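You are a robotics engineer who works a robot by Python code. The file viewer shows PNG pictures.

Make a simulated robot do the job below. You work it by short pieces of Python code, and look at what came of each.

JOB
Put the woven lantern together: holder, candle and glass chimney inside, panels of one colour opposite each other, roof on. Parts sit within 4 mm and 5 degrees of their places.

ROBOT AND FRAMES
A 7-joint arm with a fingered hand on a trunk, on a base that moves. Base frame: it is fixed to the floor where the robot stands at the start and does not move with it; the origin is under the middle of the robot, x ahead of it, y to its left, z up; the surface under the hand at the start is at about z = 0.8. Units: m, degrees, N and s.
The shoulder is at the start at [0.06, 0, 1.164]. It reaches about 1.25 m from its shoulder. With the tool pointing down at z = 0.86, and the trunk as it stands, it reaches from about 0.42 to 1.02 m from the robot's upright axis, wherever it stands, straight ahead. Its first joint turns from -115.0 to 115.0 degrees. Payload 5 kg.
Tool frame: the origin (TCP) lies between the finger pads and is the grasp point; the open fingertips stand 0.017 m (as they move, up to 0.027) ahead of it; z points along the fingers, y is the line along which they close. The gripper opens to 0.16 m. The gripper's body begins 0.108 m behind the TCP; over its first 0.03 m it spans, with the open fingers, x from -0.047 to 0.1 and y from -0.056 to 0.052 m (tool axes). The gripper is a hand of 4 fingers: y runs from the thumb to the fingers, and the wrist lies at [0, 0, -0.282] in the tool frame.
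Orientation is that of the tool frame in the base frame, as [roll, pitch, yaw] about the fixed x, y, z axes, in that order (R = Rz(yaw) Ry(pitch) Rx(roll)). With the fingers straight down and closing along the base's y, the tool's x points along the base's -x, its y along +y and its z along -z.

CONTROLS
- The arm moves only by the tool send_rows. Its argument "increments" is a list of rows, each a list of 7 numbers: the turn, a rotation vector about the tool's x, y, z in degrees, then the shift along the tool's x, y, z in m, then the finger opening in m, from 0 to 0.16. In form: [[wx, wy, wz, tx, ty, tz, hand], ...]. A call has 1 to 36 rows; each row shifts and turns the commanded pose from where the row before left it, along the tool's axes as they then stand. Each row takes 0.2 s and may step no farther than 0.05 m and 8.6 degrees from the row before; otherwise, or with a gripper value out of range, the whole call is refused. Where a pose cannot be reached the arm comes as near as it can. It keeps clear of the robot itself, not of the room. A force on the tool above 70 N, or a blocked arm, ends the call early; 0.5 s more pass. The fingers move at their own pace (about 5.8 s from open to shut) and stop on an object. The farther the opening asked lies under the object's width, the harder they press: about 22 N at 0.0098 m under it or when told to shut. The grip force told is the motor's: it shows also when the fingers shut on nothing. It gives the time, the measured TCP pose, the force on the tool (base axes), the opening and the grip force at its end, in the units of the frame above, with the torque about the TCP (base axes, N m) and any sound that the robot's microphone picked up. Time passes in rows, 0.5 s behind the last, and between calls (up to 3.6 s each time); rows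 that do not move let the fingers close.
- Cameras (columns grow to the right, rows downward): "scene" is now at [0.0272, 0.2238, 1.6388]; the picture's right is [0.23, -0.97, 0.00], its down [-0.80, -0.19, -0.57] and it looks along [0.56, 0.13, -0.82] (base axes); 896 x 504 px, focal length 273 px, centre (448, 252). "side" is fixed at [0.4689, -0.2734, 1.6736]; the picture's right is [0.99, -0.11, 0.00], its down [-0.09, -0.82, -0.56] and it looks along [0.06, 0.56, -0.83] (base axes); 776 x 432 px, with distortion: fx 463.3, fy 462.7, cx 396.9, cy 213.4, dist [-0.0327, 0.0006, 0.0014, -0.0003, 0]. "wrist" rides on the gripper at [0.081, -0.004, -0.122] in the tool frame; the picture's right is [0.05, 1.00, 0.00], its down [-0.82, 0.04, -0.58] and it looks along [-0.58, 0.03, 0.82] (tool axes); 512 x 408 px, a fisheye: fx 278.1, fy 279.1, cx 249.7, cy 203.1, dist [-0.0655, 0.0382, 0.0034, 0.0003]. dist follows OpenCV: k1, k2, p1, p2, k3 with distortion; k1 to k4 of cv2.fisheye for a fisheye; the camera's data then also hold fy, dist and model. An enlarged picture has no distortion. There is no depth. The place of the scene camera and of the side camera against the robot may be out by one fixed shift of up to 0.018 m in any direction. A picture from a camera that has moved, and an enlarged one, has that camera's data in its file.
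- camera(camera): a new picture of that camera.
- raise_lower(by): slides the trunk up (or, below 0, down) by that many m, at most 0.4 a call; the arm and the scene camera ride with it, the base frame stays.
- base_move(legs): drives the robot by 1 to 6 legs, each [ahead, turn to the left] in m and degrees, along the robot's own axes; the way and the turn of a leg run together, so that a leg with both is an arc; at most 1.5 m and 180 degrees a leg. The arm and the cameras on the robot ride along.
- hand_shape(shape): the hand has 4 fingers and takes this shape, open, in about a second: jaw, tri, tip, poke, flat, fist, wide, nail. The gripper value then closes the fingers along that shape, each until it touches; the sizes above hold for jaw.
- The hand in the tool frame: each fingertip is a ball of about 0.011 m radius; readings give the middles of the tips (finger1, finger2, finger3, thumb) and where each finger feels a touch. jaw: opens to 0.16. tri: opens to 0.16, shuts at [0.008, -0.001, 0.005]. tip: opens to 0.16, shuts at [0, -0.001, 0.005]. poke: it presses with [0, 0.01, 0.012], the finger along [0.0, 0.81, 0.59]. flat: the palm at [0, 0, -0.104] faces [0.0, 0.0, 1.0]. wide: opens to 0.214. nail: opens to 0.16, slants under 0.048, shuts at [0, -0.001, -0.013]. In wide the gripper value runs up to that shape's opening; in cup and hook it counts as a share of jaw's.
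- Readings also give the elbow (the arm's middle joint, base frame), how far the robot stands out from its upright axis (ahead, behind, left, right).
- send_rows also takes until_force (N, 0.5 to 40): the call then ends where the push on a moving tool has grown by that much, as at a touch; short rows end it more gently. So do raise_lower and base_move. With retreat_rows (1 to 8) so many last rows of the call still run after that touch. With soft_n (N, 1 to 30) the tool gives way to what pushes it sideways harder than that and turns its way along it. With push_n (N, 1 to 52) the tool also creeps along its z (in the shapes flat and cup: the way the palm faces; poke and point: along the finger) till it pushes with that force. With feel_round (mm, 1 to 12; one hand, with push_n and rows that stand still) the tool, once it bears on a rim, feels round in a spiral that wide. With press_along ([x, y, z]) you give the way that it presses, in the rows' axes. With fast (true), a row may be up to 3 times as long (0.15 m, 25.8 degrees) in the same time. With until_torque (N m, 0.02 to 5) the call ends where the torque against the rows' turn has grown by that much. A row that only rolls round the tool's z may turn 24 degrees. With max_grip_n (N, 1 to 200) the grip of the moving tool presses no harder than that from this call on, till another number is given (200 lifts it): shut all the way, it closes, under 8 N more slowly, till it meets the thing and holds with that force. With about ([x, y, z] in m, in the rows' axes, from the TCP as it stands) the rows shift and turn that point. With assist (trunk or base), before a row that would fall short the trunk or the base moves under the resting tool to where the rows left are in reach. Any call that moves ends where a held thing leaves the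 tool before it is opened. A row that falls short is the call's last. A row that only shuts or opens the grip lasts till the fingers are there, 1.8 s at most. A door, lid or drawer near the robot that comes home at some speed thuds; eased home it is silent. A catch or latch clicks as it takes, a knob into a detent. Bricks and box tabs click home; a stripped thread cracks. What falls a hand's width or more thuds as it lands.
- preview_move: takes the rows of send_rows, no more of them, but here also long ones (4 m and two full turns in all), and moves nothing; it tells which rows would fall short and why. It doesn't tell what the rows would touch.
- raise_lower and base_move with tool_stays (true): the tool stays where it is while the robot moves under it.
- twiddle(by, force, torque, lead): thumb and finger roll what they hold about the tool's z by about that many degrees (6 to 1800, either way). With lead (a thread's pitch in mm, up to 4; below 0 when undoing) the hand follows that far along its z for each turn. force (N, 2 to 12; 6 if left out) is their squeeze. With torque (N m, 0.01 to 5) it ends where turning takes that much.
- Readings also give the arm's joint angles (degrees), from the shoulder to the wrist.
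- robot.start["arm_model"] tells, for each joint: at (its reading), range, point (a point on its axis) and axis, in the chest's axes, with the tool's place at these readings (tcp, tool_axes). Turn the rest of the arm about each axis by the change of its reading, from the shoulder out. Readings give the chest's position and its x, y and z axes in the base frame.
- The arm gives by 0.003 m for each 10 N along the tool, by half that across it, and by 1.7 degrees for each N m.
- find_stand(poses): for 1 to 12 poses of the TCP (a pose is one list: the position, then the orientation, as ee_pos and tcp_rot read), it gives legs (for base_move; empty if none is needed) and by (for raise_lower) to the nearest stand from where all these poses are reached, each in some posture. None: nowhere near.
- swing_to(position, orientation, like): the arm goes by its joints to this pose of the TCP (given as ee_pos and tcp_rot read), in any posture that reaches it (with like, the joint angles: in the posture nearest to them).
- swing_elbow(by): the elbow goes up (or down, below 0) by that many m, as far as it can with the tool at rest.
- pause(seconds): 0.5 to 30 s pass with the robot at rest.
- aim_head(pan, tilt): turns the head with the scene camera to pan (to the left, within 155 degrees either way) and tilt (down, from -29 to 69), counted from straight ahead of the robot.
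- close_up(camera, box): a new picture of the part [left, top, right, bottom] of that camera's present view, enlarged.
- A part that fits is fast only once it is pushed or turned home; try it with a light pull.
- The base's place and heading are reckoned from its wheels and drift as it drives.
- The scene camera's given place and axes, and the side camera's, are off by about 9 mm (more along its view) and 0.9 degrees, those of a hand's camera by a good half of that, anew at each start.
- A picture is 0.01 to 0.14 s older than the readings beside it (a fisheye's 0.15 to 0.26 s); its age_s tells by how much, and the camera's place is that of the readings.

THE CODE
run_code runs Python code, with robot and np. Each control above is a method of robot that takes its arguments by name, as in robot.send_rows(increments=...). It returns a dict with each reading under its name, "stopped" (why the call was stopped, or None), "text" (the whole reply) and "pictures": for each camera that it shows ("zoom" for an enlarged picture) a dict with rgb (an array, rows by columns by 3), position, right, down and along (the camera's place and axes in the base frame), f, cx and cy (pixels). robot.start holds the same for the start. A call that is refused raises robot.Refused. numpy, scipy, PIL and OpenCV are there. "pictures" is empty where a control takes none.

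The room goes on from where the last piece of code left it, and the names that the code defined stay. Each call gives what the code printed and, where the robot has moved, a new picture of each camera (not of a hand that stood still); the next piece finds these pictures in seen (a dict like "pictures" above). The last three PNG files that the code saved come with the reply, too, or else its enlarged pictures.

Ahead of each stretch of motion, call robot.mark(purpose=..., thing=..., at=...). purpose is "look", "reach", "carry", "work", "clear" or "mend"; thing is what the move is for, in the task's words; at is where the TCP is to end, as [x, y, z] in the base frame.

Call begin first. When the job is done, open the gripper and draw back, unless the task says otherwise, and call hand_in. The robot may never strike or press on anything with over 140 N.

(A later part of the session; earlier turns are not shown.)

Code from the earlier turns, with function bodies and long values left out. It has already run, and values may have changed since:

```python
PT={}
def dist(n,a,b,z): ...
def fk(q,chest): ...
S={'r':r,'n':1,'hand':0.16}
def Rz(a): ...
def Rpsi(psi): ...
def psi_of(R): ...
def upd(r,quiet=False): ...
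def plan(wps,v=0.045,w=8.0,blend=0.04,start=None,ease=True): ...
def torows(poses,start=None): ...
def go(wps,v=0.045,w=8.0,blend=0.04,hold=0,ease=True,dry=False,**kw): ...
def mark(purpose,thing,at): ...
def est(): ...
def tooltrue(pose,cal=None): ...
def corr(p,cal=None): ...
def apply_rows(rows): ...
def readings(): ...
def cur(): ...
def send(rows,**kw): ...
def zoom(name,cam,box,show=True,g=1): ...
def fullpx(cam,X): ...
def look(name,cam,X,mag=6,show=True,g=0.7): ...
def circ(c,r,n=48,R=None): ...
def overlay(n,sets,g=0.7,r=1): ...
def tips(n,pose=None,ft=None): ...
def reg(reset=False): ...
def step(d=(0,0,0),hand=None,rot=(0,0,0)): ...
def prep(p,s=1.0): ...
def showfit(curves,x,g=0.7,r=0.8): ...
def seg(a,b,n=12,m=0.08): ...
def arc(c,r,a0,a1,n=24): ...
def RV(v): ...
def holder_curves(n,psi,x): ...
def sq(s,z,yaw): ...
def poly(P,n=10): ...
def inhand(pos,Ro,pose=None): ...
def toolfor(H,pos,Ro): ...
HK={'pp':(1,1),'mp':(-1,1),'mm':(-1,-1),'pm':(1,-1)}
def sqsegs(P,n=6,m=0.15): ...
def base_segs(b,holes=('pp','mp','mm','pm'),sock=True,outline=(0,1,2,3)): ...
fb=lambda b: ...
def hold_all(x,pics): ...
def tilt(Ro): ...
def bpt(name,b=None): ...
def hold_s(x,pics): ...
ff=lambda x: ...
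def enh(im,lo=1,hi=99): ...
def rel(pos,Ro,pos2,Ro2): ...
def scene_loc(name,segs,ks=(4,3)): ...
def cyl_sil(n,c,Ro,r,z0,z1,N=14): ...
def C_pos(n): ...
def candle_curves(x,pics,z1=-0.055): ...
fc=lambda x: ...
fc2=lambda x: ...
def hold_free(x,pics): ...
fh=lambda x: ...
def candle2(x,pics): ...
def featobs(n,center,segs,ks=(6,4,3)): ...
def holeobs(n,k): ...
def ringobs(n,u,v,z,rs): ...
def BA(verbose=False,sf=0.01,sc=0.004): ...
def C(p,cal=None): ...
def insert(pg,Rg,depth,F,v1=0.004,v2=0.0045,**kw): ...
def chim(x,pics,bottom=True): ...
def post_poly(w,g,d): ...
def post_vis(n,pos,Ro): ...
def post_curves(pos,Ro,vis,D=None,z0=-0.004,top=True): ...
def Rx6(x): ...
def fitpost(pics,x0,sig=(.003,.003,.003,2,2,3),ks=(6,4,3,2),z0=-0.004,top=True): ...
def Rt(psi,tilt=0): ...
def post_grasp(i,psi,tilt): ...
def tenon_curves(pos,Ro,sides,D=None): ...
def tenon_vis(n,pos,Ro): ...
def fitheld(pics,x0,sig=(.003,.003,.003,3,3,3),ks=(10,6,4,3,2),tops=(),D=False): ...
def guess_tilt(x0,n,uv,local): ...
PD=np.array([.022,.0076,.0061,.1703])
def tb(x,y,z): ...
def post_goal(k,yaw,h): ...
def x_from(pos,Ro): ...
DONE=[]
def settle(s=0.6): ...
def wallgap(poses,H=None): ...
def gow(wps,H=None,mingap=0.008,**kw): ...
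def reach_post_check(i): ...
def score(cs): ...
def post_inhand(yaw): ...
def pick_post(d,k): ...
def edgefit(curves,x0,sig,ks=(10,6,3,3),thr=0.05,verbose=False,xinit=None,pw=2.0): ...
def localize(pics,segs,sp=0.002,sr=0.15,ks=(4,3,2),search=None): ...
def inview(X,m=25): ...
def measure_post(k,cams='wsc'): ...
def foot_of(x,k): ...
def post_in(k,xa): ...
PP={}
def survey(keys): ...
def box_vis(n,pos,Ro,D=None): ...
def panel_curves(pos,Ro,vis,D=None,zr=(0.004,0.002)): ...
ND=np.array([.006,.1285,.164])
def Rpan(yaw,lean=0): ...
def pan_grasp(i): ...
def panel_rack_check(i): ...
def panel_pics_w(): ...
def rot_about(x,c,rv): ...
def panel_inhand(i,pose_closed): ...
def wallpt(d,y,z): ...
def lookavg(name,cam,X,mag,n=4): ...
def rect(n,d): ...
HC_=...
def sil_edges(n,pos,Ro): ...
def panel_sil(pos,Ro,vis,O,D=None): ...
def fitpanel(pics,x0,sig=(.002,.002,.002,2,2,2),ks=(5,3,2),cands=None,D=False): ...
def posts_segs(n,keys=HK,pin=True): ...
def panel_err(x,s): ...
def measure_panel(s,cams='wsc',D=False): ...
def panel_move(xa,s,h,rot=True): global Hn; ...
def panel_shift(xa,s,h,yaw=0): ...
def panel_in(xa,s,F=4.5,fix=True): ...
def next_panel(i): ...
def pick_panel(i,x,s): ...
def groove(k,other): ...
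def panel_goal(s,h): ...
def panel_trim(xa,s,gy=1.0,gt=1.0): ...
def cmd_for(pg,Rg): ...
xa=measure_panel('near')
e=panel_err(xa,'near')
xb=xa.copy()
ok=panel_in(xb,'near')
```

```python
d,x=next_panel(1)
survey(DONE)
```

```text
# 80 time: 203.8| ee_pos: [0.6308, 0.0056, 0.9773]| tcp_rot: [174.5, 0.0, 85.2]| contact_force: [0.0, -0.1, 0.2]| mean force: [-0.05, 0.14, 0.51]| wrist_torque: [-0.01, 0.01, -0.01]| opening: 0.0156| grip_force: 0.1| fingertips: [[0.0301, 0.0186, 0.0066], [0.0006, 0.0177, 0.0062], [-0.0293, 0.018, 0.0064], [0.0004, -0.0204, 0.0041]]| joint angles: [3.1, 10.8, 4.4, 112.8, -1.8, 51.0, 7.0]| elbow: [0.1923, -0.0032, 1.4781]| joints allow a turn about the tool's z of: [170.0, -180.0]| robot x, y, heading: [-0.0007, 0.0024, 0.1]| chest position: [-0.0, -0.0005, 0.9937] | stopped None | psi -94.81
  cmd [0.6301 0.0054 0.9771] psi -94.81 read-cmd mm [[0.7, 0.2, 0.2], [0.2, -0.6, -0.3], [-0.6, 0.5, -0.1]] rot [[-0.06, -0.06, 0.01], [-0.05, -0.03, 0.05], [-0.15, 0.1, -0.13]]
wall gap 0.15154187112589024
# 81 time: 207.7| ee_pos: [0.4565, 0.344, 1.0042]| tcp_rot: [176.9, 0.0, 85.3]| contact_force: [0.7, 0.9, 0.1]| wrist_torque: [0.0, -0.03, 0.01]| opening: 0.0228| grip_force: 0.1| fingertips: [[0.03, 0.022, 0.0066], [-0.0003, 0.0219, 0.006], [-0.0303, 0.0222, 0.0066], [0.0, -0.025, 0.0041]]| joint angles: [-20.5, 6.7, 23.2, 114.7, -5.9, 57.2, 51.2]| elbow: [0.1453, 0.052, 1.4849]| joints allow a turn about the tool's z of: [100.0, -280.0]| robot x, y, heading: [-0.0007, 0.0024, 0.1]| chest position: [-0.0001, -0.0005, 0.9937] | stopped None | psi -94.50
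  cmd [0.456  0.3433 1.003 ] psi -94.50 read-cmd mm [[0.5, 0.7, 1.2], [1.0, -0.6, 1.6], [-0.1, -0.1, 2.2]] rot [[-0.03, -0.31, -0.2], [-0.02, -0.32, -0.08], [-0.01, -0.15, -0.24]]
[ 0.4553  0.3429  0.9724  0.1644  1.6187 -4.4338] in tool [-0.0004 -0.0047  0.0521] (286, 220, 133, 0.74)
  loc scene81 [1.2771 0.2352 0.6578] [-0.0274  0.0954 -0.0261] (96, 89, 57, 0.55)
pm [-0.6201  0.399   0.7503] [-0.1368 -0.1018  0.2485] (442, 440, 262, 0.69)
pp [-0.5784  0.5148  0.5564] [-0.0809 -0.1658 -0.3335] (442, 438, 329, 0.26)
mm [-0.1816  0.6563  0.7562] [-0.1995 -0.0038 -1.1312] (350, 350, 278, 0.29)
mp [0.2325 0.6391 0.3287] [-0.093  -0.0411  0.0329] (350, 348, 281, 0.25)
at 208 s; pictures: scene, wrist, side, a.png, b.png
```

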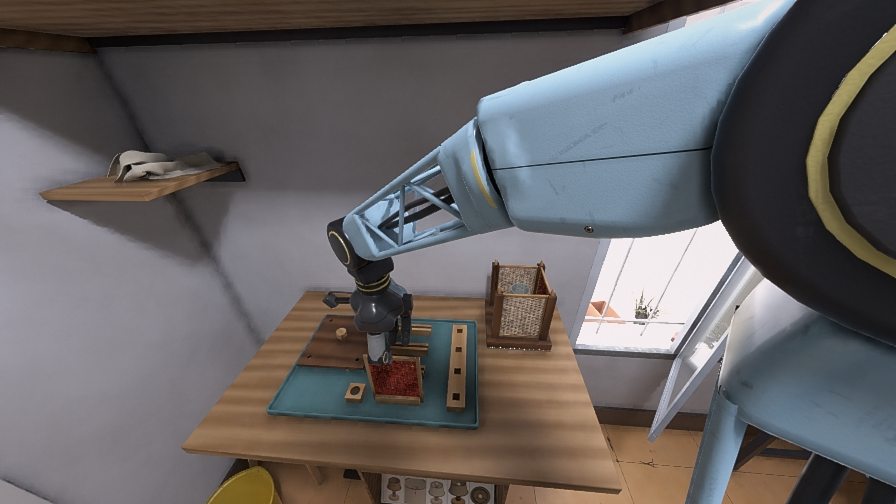

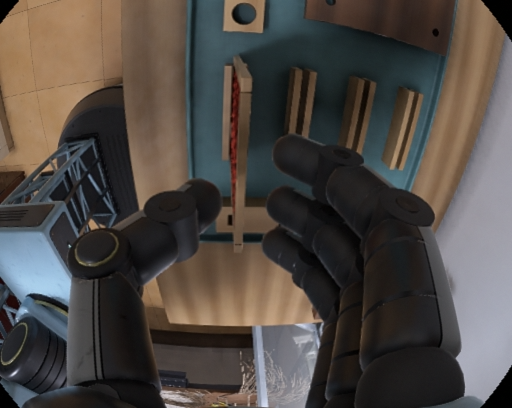

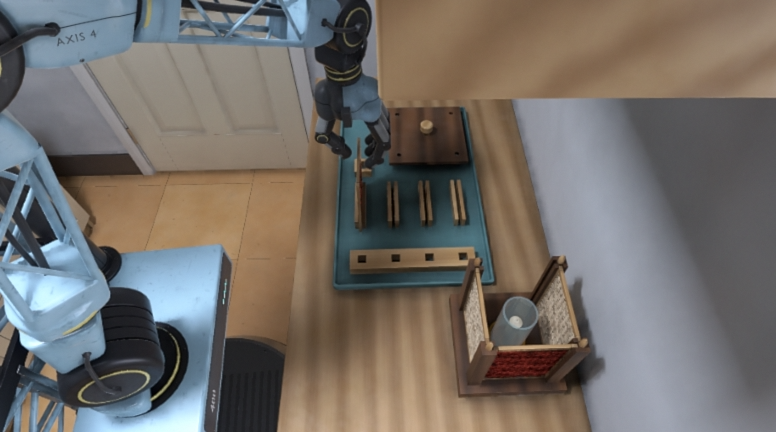

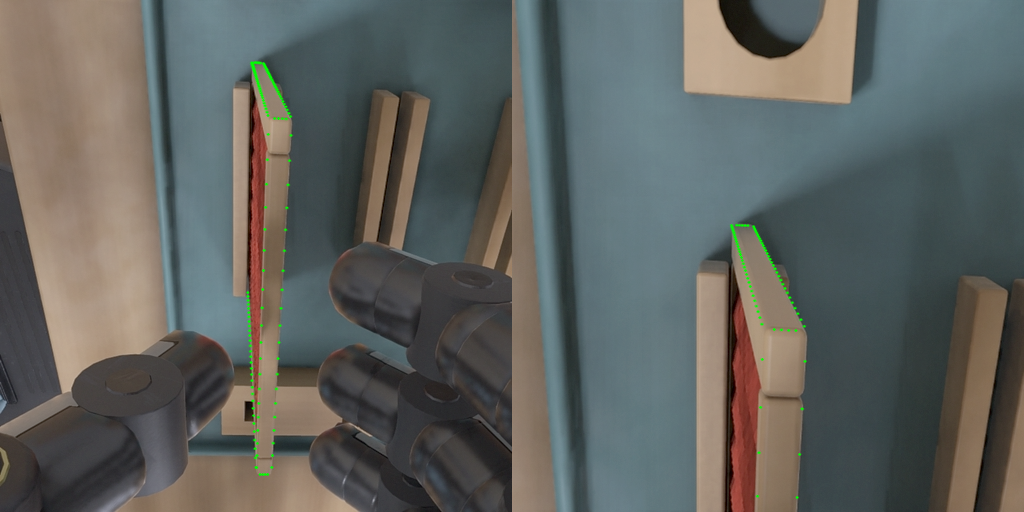

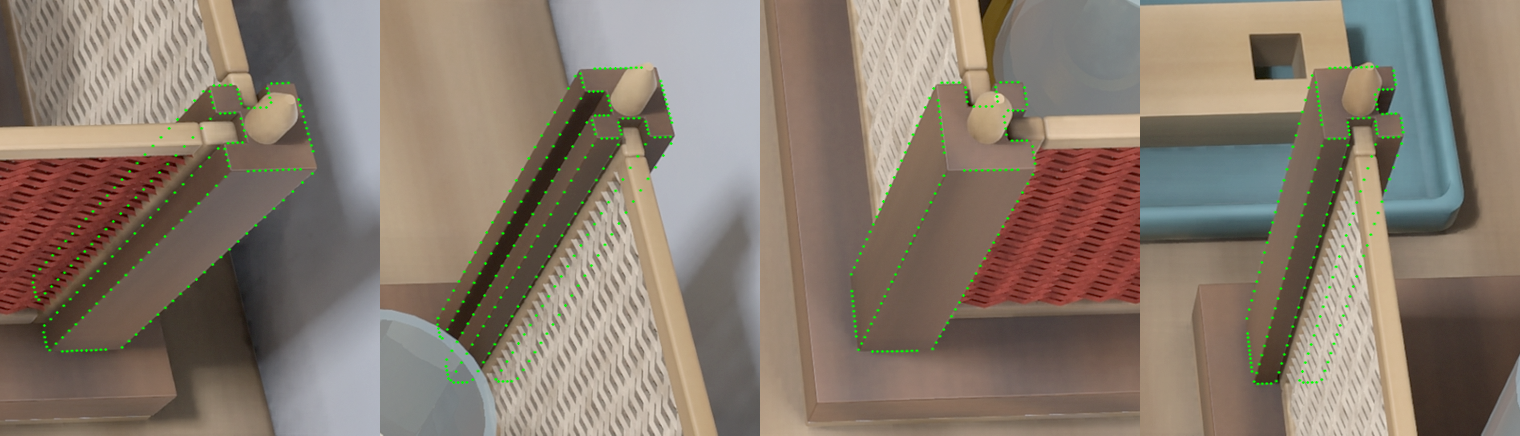

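```python
Hn,x,_=pick_panel(1,x,'left')
assert abs(x[3])<2 and abs(x[4]-1.7)<2.5
pg,Rg=cmd_for(*toolfor(Hn,*panel_goal('left',.024)));p,R=cur()
wps=[(tb(-.09,.18,pg[2]+.018),Rg),(pg+[0,0,.018],),(pg,)]
gow(wps,H=HC_,blend=0.04,v=0.035,w=7.5,hold=2)
xa=measure_panel('left')
```

```text
# 82 time: 209.2| ee_pos: [0.4564, 0.3423, 0.9573]| tcp_rot: [177.1, 0.0, 85.2]| contact_force: [-0.4, 0.1, -0.6]| wrist_torque: [0.01, 0.04, 0.03]| opening: 0.0194| grip_force: 0.1| fingertips: [[0.0292, 0.0204, 0.0069], [-0.0008, 0.021, 0.0056], [-0.0296, 0.0198, 0.0061], [0.0004, -0.0225, 0.0035]]| joint angles: [-21.2, 9.5, 22.9, 118.2, -7.7, 51.2, 53.2]| elbow: [0.167, 0.0612, 1.4795]| joints allow a turn about the tool's z of: [60.0, -280.0]| robot x, y, heading: [-0.0007, 0.0024, 0.1]| chest position: [-0.0, -0.0004, 0.9937] | stopped None | psi -94.50
  cmd [0.4544 0.343  0.9559] psi -94.50 read-cmd mm [[2.0, -0.7, 1.4], [1.8, -1.0, 0.4], [0.2, 0.3, 0.1]] rot [[-0.01, -0.11, -0.3], [0.01, -0.32, -0.22], [-0.06, -0.16, -0.21]]
# 83 time: 210.8| ee_pos: [0.4564, 0.3424, 0.9574]| tcp_rot: [176.9, 0.0, 85.3]| contact_force: [-0.3, 0.0, -1.1]| mean force: [-0.04, -0.09, 0.15]| wrist_torque: [0.02, 0.01, 0.0]| opening: 0.001| grip_force: 21.9| fingertips: [[0.0299, 0.0104, 0.007], [0.0001, 0.0095, 0.0058], [-0.0302, 0.0102, 0.0057], [-0.0002, -0.0128, 0.0038]]| touch: [[0.0299, 0.0013, 0.0062], [0.0001, 0.0019, 0.0051], [-0.0299, 0.002, 0.0054], [0.0002, -0.0047, 0.005]]| joint angles: [-21.2, 9.5, 22.9, 118.2, -7.7, 51.2, 53.2]| elbow: [0.1667, 0.0601, 1.4811]| joints allow a turn about the tool's z of: [60.0, -280.0]| robot x, y, heading: [-0.0007, 0.0024, 0.1]| chest position: [-0.0, -0.0004, 0.9937] | stopped None | psi -94.50
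  cmd [0.4544 0.343  0.9559] psi -94.50 read-cmd mm [[2.0, -0.6, 1.5], [1.8, -1.0, 0.4], [0.2, 0.4, 0.1]] rot [[-0.03, -0.31, -0.2], [0.01, -0.32, -0.22], [-0.01, -0.21, -0.21]]
# 84 time: 212.4| ee_pos: [0.4573, 0.3428, 1.0066]| tcp_rot: [176.9, 0.0, 85.3]| contact_force: [-0.2, 0.4, -1.0]| wrist_torque: [-0.01, -0.01, 0.0]| opening: 0.0011| grip_force: 21.7| fingertips: [[0.0301, 0.0092, 0.0059], [0.0001, 0.0095, 0.0058], [-0.0302, 0.0102, 0.0057], [-0.0002, -0.0128, 0.0038]]| touch: [[0.0295, 0.0027, 0.0053], [0.0003, 0.0029, 0.0051], [-0.03, 0.0021, 0.0054], [0.0005, -0.0042, 0.0046]]| joint angles: [-20.6, 6.5, 23.0, 114.6, -5.7, 57.4, 51.1]| elbow: [0.1465, 0.0481, 1.4827]| joints allow a turn about the tool's z of: [100.0, -280.0]| robot x, y, heading: [-0.0007, 0.0024, 0.1]| chest position: [-0.0001, -0.0004, 0.9937] | stopped None | psi -94.50
  cmd [0.4559 0.343  1.0059] psi -94.50 read-cmd mm [[1.4, -0.2, 0.7], [1.0, -0.5, 1.0], [1.1, -0.4, 1.7]] rot [[-0.03, -0.31, -0.2], [0.06, -0.33, -0.19], [-0.01, -0.27, -0.2]]
inhand [ 0.4566  0.343   1.024   0.0271  1.8479 -4.0587] [ 0.0004 -0.0013  0.0029] (240, 171, 146, 0.23)
wall gap 0.06800144420234089
# 85 time: 216.8| ee_pos: [0.706, 0.0707, 1.1688]| tcp_rot: [174.8, -0.1, 174.8]| contact_force: [-0.7, 0.3, 0.4]| mean force: [0.52, -0.2, -0.63]| wrist_torque: [0.0, 0.02, -0.02]| opening: 0.001| grip_force: 22.5| fingertips: [[0.0301, 0.0092, 0.0059], [0.0001, 0.0095, 0.0058], [-0.0302, 0.0102, 0.0057], [0.0004, -0.0144, 0.0047]]| touch: [[0.0292, 0.001, 0.0059], [-0.0005, 0.0018, 0.006], [-0.0293, 0.0018, 0.006], [0.0001, -0.0045, 0.0054]]| joint angles: [6.7, 16.9, 14.1, 80.1, 1.1, 82.5, -78.1]| elbow: [0.2427, -0.0138, 1.4622]| joints allow a turn about the tool's z of: [260.0, -100.0]| robot x, y, heading: [-0.0007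, 0.0024, 0.1]| chest position: [0.0001, -0.0005, 0.9937] | stopped None | psi -5.18
  cmd [0.7058 0.0703 1.1704] psi -5.18 read-cmd mm [[0.2, 0.4, -1.6], [0.6, -1.1, -1.1], [-0.6, -0.4, -1.2]] rot [[0.26, -0.09, -0.04], [0.32, -0.07, -0.09], [0.24, -0.15, -0.18]]
  loc wrist85 [0.8332 0.2419 1.4564] [-0.0325  0.0264  0.0172] (784, 674, 434, 0.72)
  loc scene85 [1.2032 0.245  0.6991] [-0.0378  0.0917 -0.0156] (754, 617, 372, 0.52)
w   [ 0.404  -0.0594 85.8383] [[0.5, 0.34, 23.18], [1.32, 0.34, 23.25]] (240, 162, 146, 0.22)
sc  [ 0.4363 -0.0226 85.7199] [[0.6, 0.0, 21.81], [1.16, 0.0, 21.78]] (360, 187, 157, 0.23)
all [ 0.3446  0.0256 85.7064] [[0.59, 0.08, 21.9], [1.12, 0.08, 21.78]] (600, 350, 287, 0.26)
at 217 s; pictures: scene, wrist, side, c.png, a.png
```

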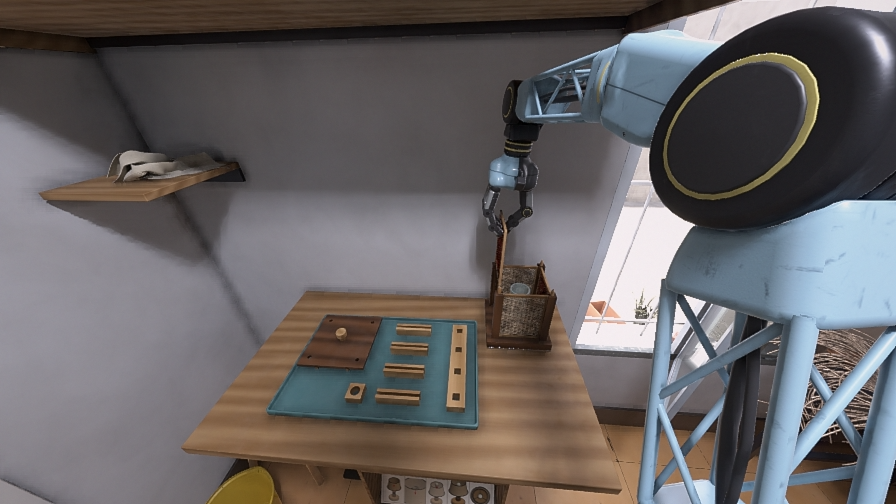

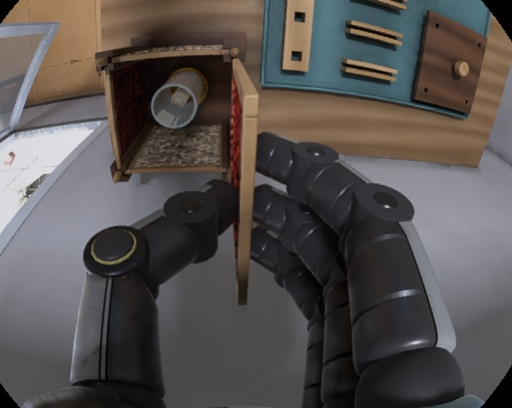

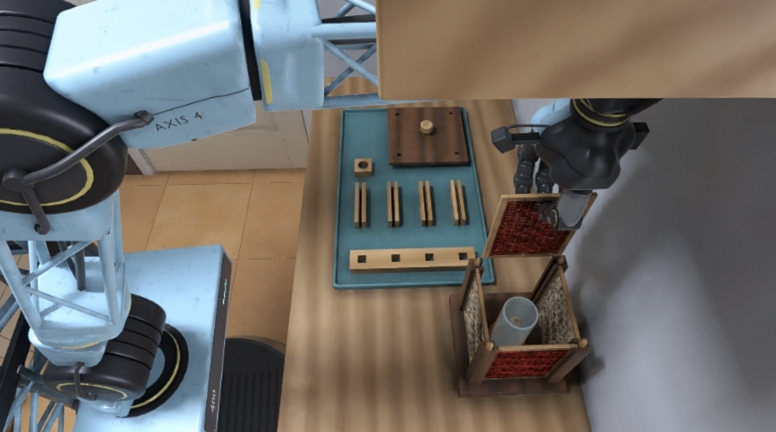

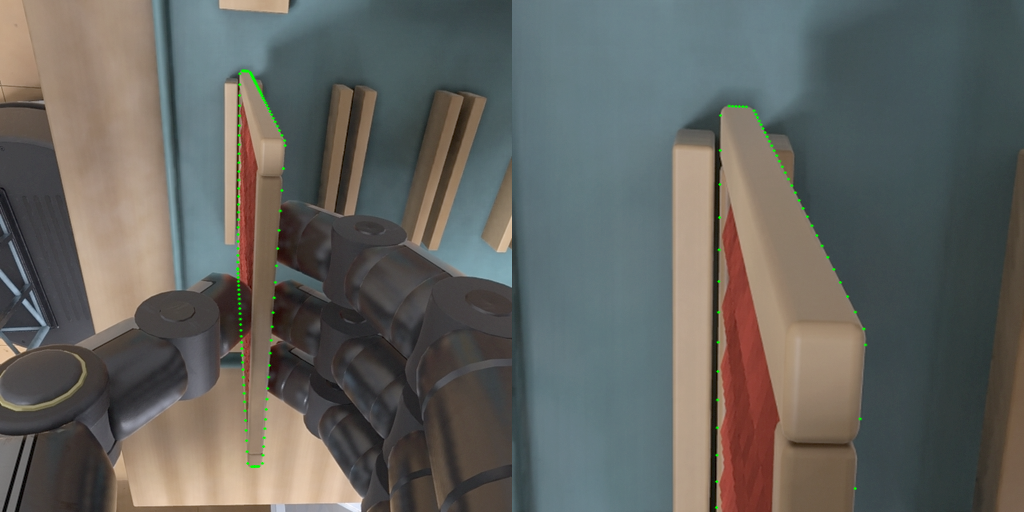

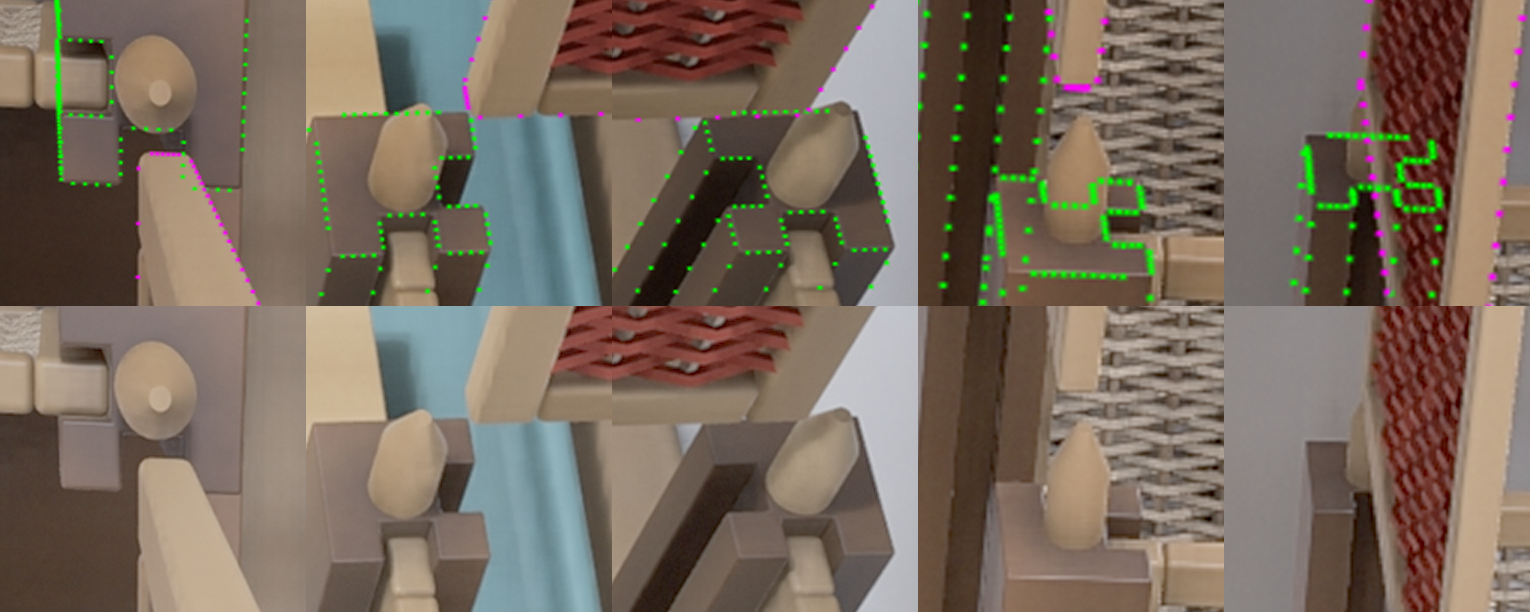

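```python
Hn=inhand(xa[:3],Rx6(xa)); panel_shift(xa,'left',0.0035); xa=measure_panel('left')
```

```text
# 86 time: 218.6| ee_pos: [0.7077, 0.0704, 1.1515]| tcp_rot: [174.8, -0.1, 174.8]| contact_force: [0.0, 0.6, -1.0]| mean force: [0.13, 0.43, -0.27]| wrist_torque: [-0.02, 0.0, 0.01]| opening: 0.0006| grip_force: 21.9| fingertips: [[0.0301, 0.0092, 0.0059], [0.0001, 0.0095, 0.0058], [-0.0302, 0.0107, 0.0071], [0.0004, -0.0144, 0.0047]]| touch: [[0.0301, 0.0015, 0.0052], [-0.0003, 0.0021, 0.0052], [-0.0311, 0.0032, 0.0058], [-0.0002, -0.0037, 0.005]]| joint angles: [6.8, 17.0, 14.0, 82.1, 1.1, 80.3, -78.3]| elbow: [0.2472, -0.0134, 1.4589]| joints allow a turn about the tool's z of: [260.0, -100.0]| robot x, y, heading: [-0.0007, 0.0024, 0.1]| chest position: [0.0001, -0.0004, 0.9937] | stopped None | psi -5.18
  cmd [0.7058 0.0695 1.152 ] psi -5.18 read-cmd mm [[1.9, 0.9, -0.5], [1.4, -1.2, -0.0], [0.4, -0.3, -0.6]] rot [[0.26, -0.09, -0.04], [0.32, -0.18, -0.15], [0.17, -0.12, -0.13]]
  loc wrist86 [-0.0962 -1.2066  0.0974] [ 0.006   0.0885 -0.1031] (780, 653, 378, 0.76)
  loc scene86 [1.2322 0.2744 0.7434] [-0.0252  0.08   -0.0368] (754, 616, 369, 0.52)
w   [ 0.2995  0.8419 86.6289] [[-2.92, 2.07, 4.92], [-0.33, 2.11, 3.0]] (240, 166, 139, 0.31)
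sc  [ 0.1661  0.8479 86.7133] [[-2.3, 1.67, 5.18], [0.48, 1.72, 3.26]] (360, 206, 174, 0.26)
all [ 0.4549  0.6373 86.8479] [[-2.55, 1.65, 5.01], [0.54, 1.7, 3.52]] (600, 374, 245, 0.53)
at 219 s; pictures: scene, wrist, side, a.png
```

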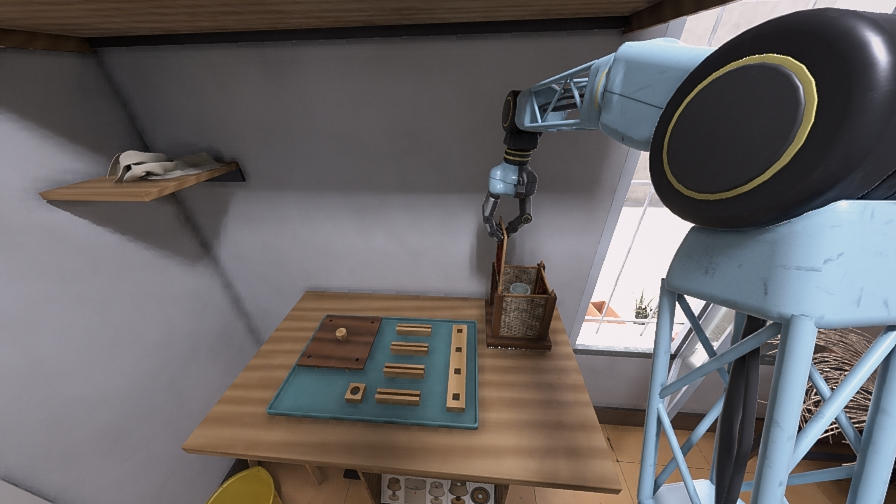

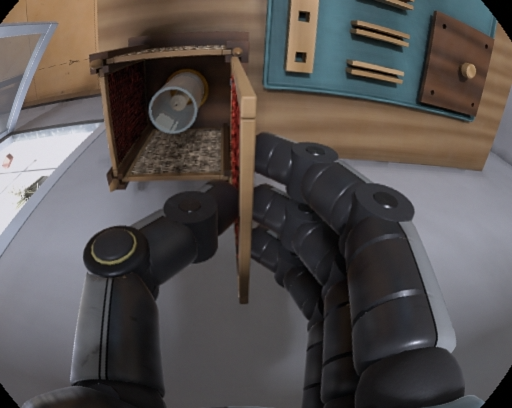

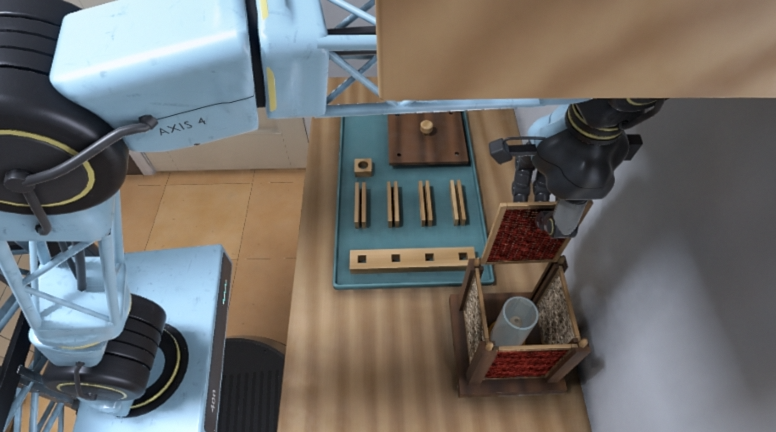

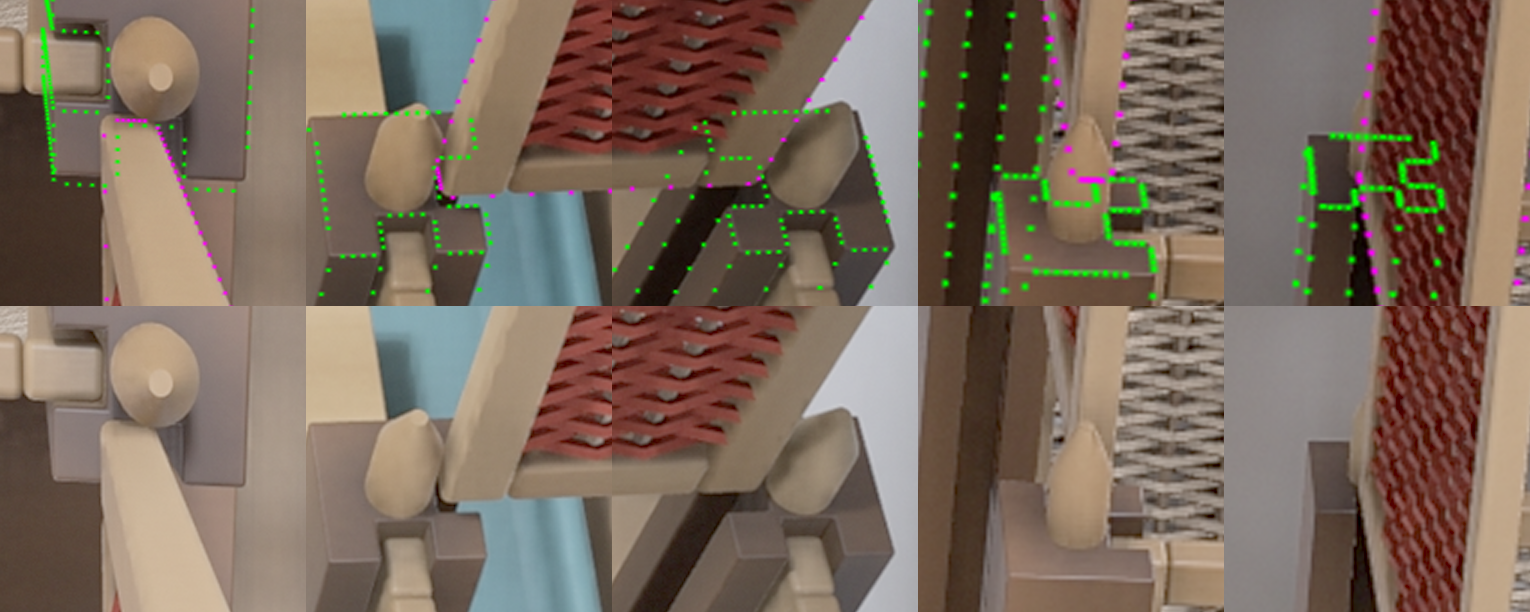

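```python
print(ND,PD)
for k in HK: print(k,PP[k].round(4))
print(np.linalg.norm(PP['mp'][:2]-PP['pp'][:2]))
H2=inhand(xa[:3],Rx6(xa));print(Hn[0],H2[0],np.degrees(RV(Hn[1].T@H2[1])) if False else '')
from scipy.spatial.transform import Rotation as Rot
print(Rot.from_matrix(H2[1]@Hn[1].T).as_rotvec(degrees=True))
```

```text
[0.006  0.1285 0.165 ] [0.022  0.0076 0.0061 0.1703]
pp [ 0.7761  0.0634  0.9996 -0.0809 -0.1658 85.2065]
mp [  0.6368   0.0744   0.9994  -0.093   -0.0411 175.5729]
mm [  0.6255  -0.0657   0.9998  -0.1995  -0.0038 -95.5912]
pm [ 0.7651 -0.0769  0.9998 -0.1368 -0.1018 -4.2116]
0.13972729246047577
[ 0.0002  0.0002 -0.0158] [ 0.0003  0.0004 -0.0169] 
[-0.0417  0.6965 -1.2096]
at 219 s; pictures: none, as the robot has not moved
```

```python
Rg_=panel_goal('left',0)[1]
send([step(Rg_@[0.0003,-0.0015,0])]+[step()]*2)
Hn=inhand(xa[:3]+Rg_@[0.0003,-0.0015,0],Rx6(xa))
xa=measure_panel('left')
```

```text
# 87 time: 219.2| ee_pos: [0.7068, 0.069, 1.1512]| tcp_rot: [174.8, -0.1, 174.8]| contact_force: [-0.3, 0.1, 0.5]| mean force: [-0.26, -0.32, -0.42]| wrist_torque: [-0.04, -0.03, 0.01]| opening: 0.0006| grip_force: 22.0| fingertips: [[0.0301, 0.0092, 0.0059], [0.0001, 0.0095, 0.0058], [-0.0302, 0.0107, 0.0071], [0.0004, -0.0144, 0.0047]]| touch: [[0.0307, 0.0009, 0.0052], [-0.0002, 0.0026, 0.0049], [-0.031, 0.0041, 0.0067], [-0.0002, -0.0037, 0.0053]]| joint angles: [6.8, 17.2, 14.0, 82.0, 1.0, 80.3, -78.2]| elbow: [0.2464, -0.0104, 1.4591]| joints allow a turn about the tool's z of: [260.0, -100.0]| robot x, y, heading: [-0.0007, 0.0024, 0.1]| chest position: [-0.0001, -0.0005, 0.9937] | stopped None | psi -5.18
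  cmd [0.7073 0.0697 1.152 ] psi -5.18 read-cmd mm [[-0.5, -0.7, -0.8], [0.8, -2.0, -1.5], [-0.0, -0.7, -0.8]] rot [[0.26, -0.09, -0.04], [0.25, -0.09, -0.24], [0.16, -0.07, -0.09]]
  loc wrist87 [0.9355 0.6919 1.0101] [-0.0039 -0.0566  0.0095] (780, 644, 419, 0.54)
  loc scene87 [1.184  0.3046 0.7598] [-0.0316  0.1052 -0.0192] (754, 617, 377, 0.66)
w   [ 0.1959  0.8377 86.7947] [[-2.11, 0.65, 5.42], [0.86, 0.7, 3.52]] (240, 166, 136, 0.25)
sc  [ 0.216   0.9118 86.7672] [[-1.97, 0.8, 4.89], [0.94, 0.85, 2.82]] (360, 206, 172, 0.25)
all [ 0.186   0.9156 86.8082] [[-2.13, 0.81, 5.12], [0.87, 0.87, 3.05]] (600, 372, 309, 0.28)
at 219 s; pictures: scene, wrist, side, a.png
```

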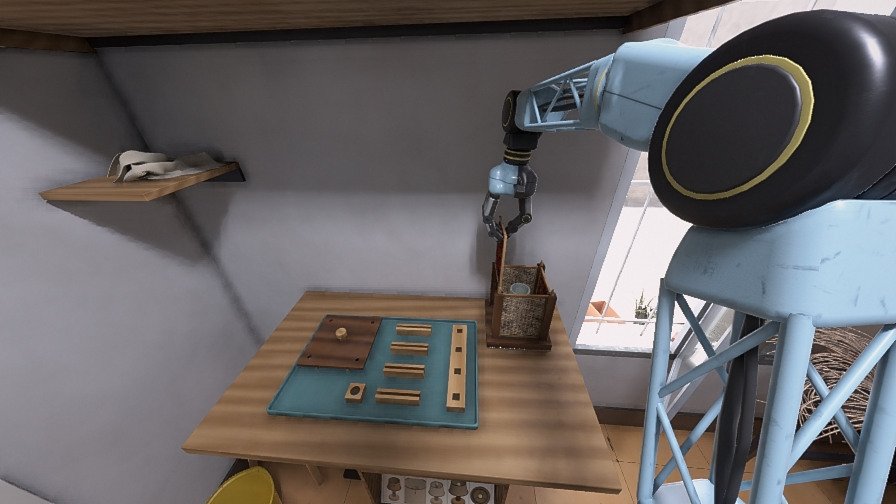

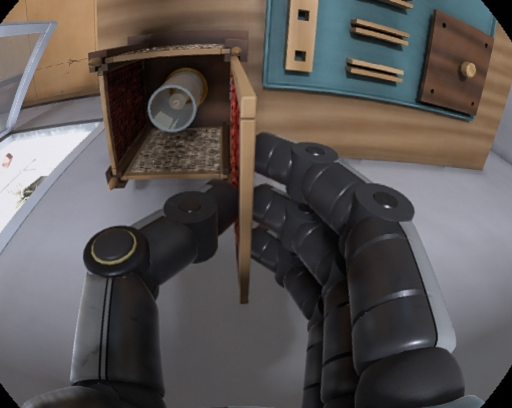

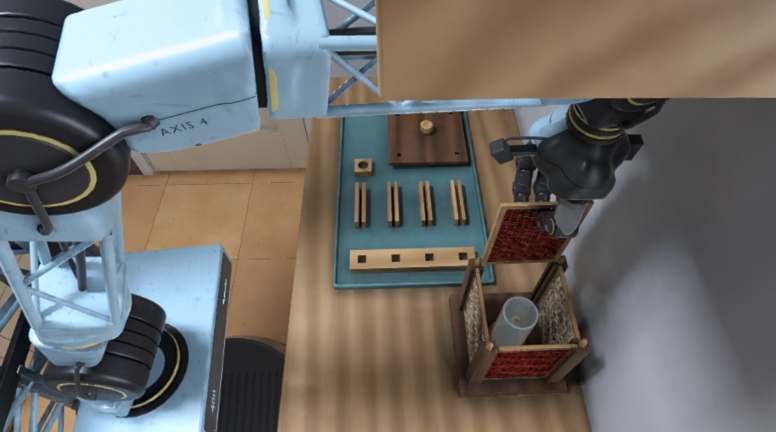

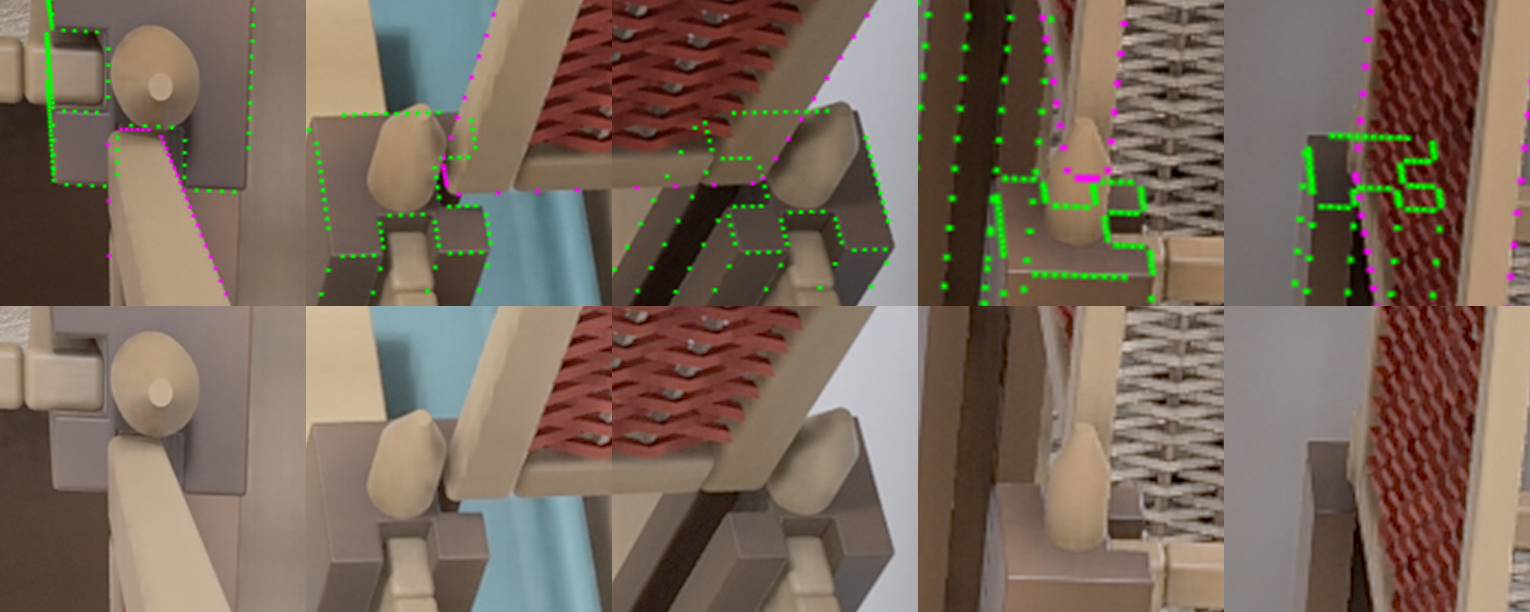

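```python
e=panel_err(xa,'left').mean(0);Rg_=panel_goal('left',0)[1]
rv=Rot.from_matrix(Rg_@Rx6(xa).T).as_rotvec(degrees=True);rv=rv*[0,0.8,0.85];print(rv)
dR=Rot.from_rotvec(rv,degrees=True).as_matrix()
t,R=tooltrue(S['wp']);bot=xa[:3]+Rx6(xa)@[0,0,-ND[2]]
d=Rg_@[-e[0],-e[1],0]+dR@(t-bot)-(t-bot);print(d)
send([step(d/2,rot=rv/2)]*2+[step()]*2)
Hn=inhand(bot+Rg_@[-e[0],-e[1],0]+dR@(xa[:3]-bot),dR@Rx6(xa))
xa=measure_panel('left')
```

```text
[-0.     -0.7307 -1.1351]
[-0.001   0.0005  0.    ]
# 88 time: 220.1| ee_pos: [0.7075, 0.0696, 1.1501]| tcp_rot: [174.7, 0.4, 173.7]| contact_force: [0.2, 0.8, -0.9]| mean force: [0.08, 0.48, -0.42]| wrist_torque: [0.0, -0.04, 0.03]| opening: 0.0004| grip_force: 22.5| fingertips: [[0.0301, 0.0092, 0.0059], [0.0001, 0.0095, 0.0058], [-0.0302, 0.0107, 0.0071], [0.0004, -0.0144, 0.0047]]| touch: [[0.0298, 0.0017, 0.0052], [0.0003, 0.0017, 0.005], [-0.0315, 0.0029, 0.0063], [0.0, -0.0034, 0.0049]]| joint angles: [6.7, 16.8, 13.9, 82.6, 1.1, 79.5, -77.3]| elbow: [0.2445, -0.0087, 1.4601]| joints allow a turn about the tool's z of: [260.0, -100.0]| robot x, y, heading: [-0.0007, 0.0024, 0.1]| chest position: [-0.0, -0.0005, 0.9937] | stopped None | psi -6.25
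  cmd [0.7063 0.0702 1.152 ] psi -6.25 read-cmd mm [[1.2, -0.6, -1.9], [1.4, -1.4, -1.9], [1.1, -1.0, -2.2]] rot [[0.31, 0.13, -0.0], [0.31, 0.14, -0.04], [0.17, 0.09, -0.04]]
  loc wrist88 [0.5471 0.0468 0.9086] [-0.0309 -0.0124 -0.0009] (768, 639, 434, 0.71)
  loc scene88 [1.1843 0.2591 0.767 ] [-0.0293  0.0919 -0.0186] (754, 617, 350, 0.7)
w   [ 0.2273  0.3312 85.7766] [[-0.69, -0.12, 4.28], [-0.01, -0.11, 3.51]] (240, 166, 144, 0.28)
sc  [ 0.2422  0.3985 85.731 ] [[-0.57, 0.04, 3.52], [0.01, 0.05, 2.59]] (360, 209, 176, 0.25)
all [ 0.2087  0.4333 85.7757] [[-0.73, 0.09, 3.77], [-0.05, 0.09, 2.77]] (600, 373, 311, 0.27)
at 220 s; pictures: scene, wrist, side, a.png
```

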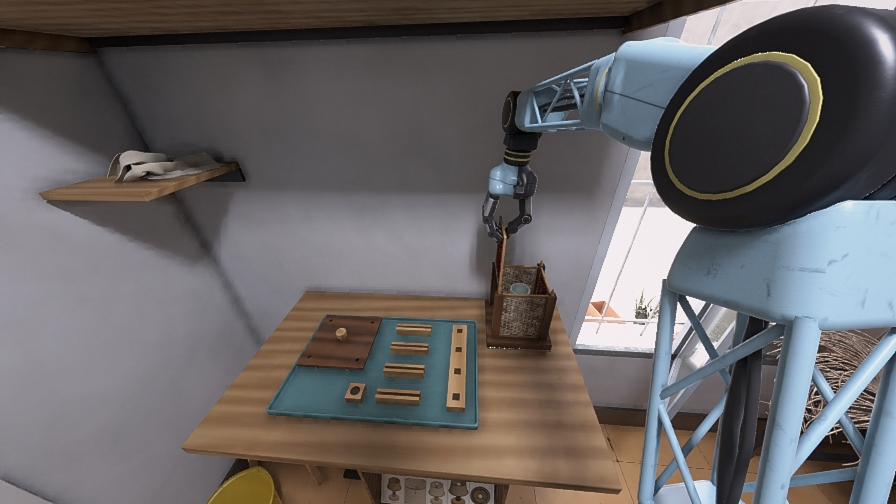

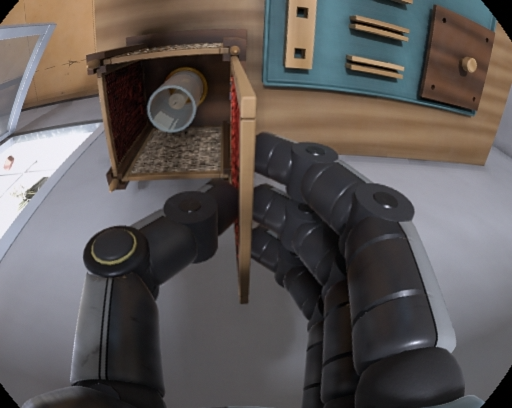

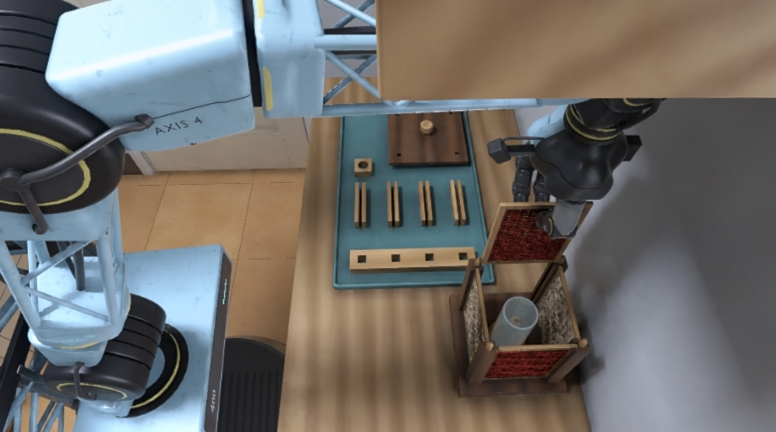

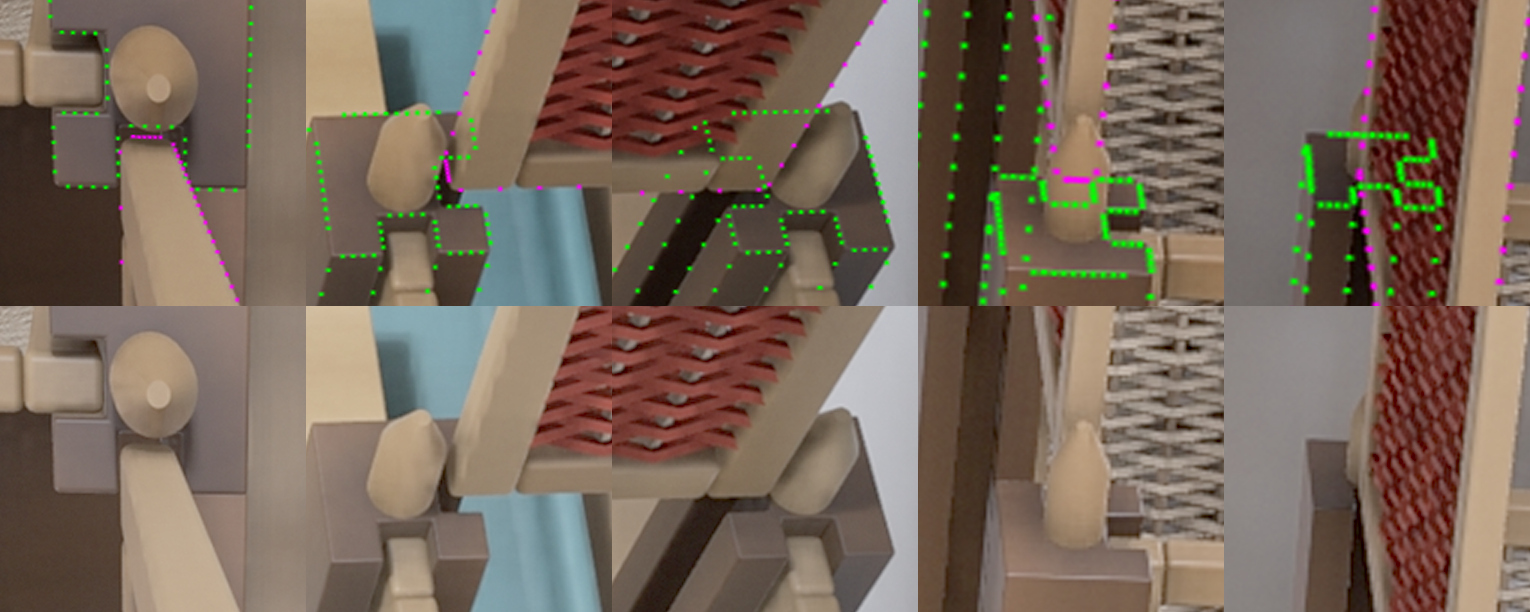

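```python
p,R=cur();mark('carry','red panel',[p[0],p[1],p[2]-.173])
ok=panel_in(xa,'left');print(ok)
```

```text
# 89 time: 228.6| ee_pos: [0.7078, 0.0698, 0.9767]| tcp_rot: [174.6, 0.7, 173.7]| contact_force: [-0.5, 0.0, 2.0]| wrist_torque: [0.0, 0.09, -0.03]| opening: 0.0003| grip_force: 21.9| fingertips: [[0.0301, 0.0092, 0.0059], [0.0001, 0.0095, 0.0058], [-0.0299, 0.011, 0.0063], [0.0004, -0.0144, 0.0047]]| touch: [[0.0301, 0.0011, 0.0053], [-0.0002, 0.0018, 0.0053], [-0.0314, 0.0031, 0.0055], [0.0001, -0.0044, 0.0046]]| joint angles: [6.7, 21.5, 13.6, 98.1, 0.1, 59.2, -77.8]| elbow: [0.2799, -0.0153, 1.4443]| joints allow a turn about the tool's z of: [230.0, -100.0]| robot x, y, heading: [-0.0007, 0.0024, 0.1]| chest position: [-0.0001, -0.0005, 0.9936]| stopped in row 24: the force on the tool changed by as much as was asked; the commanded pose now lies on the row's line, as far along as the tool got | stopped stopped in row 24: the force on the tool changed by as much as was asked; the commanded pose now lies on the row's line, as far along as the tool got | psi -6.25
  cmd [0.7071 0.0692 0.9773] psi -6.26 read-cmd mm [[0.7, 0.6, -0.6], [0.3, -0.2, -0.4], [-1.2, -0.2, 1.4]] rot [[0.12, -0.03, 0.03], [0.03, 0.04, -0.05], [-0.17, -0.03, 0.03]]
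sank 0.17272919226355843 expected 0.17357258969111022
True
at 229 s; pictures: scene, wrist, side
```

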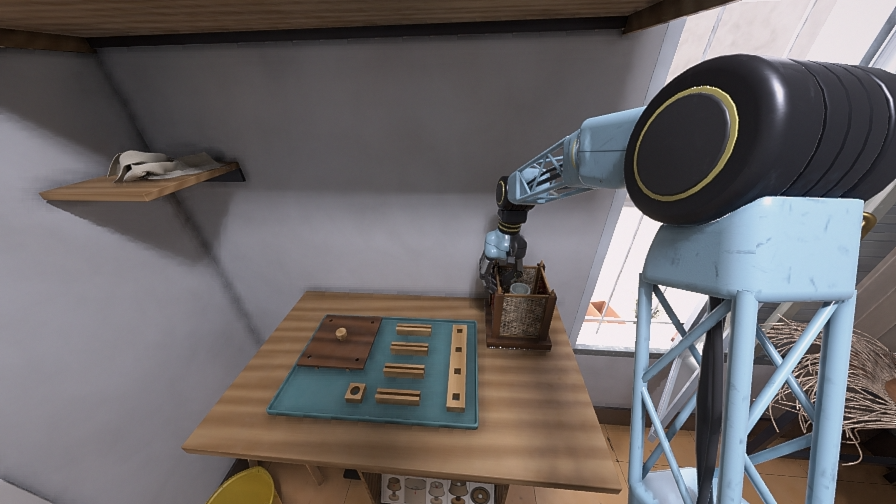

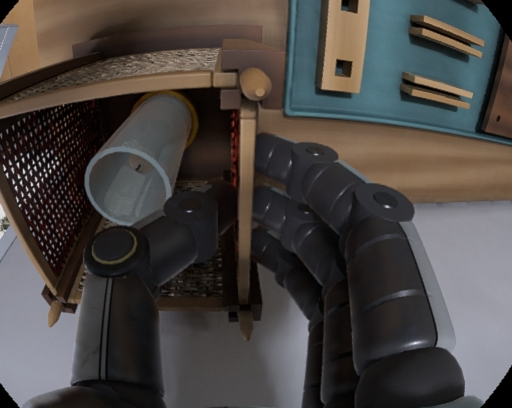

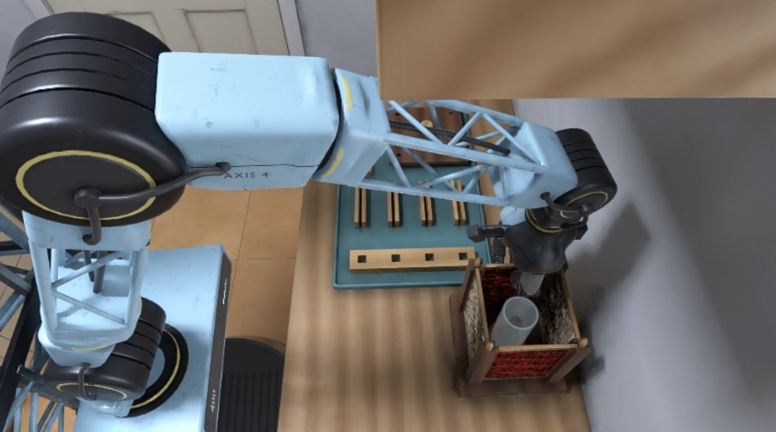

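```python
p,R=cur()
mark('clear','red panel',[p[0],p[1],1.07])
send([step(hand=0.015)])
KN=PT['knob'].copy()
mark('reach','roof',[KN[0],KN[1],0.861])
gow([(p+[0,0,.055],R,0.015),(p+[0,0.0,.105],R,0.018),([0.675,0.23,1.07],Rpsi(-5),0.035),([KN[0],KN[1],0.97],Rpsi(-4.5),0.055),([KN[0],KN[1],0.915],Rpsi(-4.5),0.055)],H=HC_,blend=0.035,hold=2);
```

```text
# 90 time: 229.9| ee_pos: [0.7081, 0.0698, 0.9764]| tcp_rot: [174.7, 0.9, 173.7]| contact_force: [0.4, 0.2, -0.6]| mean force: [-0.44, 0.27, 0.85]| wrist_torque: [-0.02, 0.0, 0.01]| opening: 0.0134| grip_force: 0.0| fingertips: [[0.0304, 0.0184, 0.0062], [0.0008, 0.0188, 0.0067], [-0.03, 0.0177, 0.0062], [0.0004, -0.0215, 0.0046]]| joint angles: [6.7, 21.4, 13.6, 98.1, 0.1, 59.1, -77.9]| elbow: [0.2789, -0.0165, 1.4419]| joints allow a turn about the tool's z of: [230.0, -100.0]| robot x, y, heading: [-0.0007, 0.0024, 0.1]| chest position: [-0.0, -0.0005, 0.9937] | stopped None | psi -6.26
  cmd [0.7071 0.0692 0.9773] psi -6.26 read-cmd mm [[1.0, 0.6, -0.9], [0.9, -0.2, 0.8], [-0.8, -0.3, 1.1]] rot [[0.0, -0.22, 0.03], [0.03, -0.16, 0.04], [-0.14, -0.13, 0.05]]
wall gap 0.06914698206677239
# 91 time: 233.9| ee_pos: [0.6309, 0.5414, 0.9173]| tcp_rot: [179.9, -0.1, 175.3]| contact_force: [0.4, -0.5, -0.5]| mean force: [-0.13, 0.35, -0.17]| wrist_torque: [-0.05, 0.01, 0.01]| opening: 0.0546| grip_force: 0.0| fingertips: [[0.0295, 0.0382, 0.0065], [-0.0004, 0.0383, 0.0074], [-0.0301, 0.038, 0.007], [0.0006, -0.0401, 0.004]]| joint angles: [-26.4, 42.3, 28.6, 75.4, -20.2, 67.4, -28.8]| elbow: [0.3753, 0.1784, 1.3364]| joints allow a turn about the tool's z of: [0.0, -160.0]| robot x, y, heading: [-0.0007, 0.0024, 0.1]| chest position: [-0.0001, -0.0002, 0.9937] | stopped None | psi -4.50
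  cmd [0.6298 0.5392 0.915 ] psi -4.50 read-cmd mm [[1.1, 2.2, 2.3], [1.5, 0.4, 0.7], [2.1, 1.5, 2.0]] rot [[0.11, 0.09, -0.2], [0.08, 0.22, -0.26], [-0.07, 0.09, -0.29]]
at 234 s; pictures: scene, wrist, side
```

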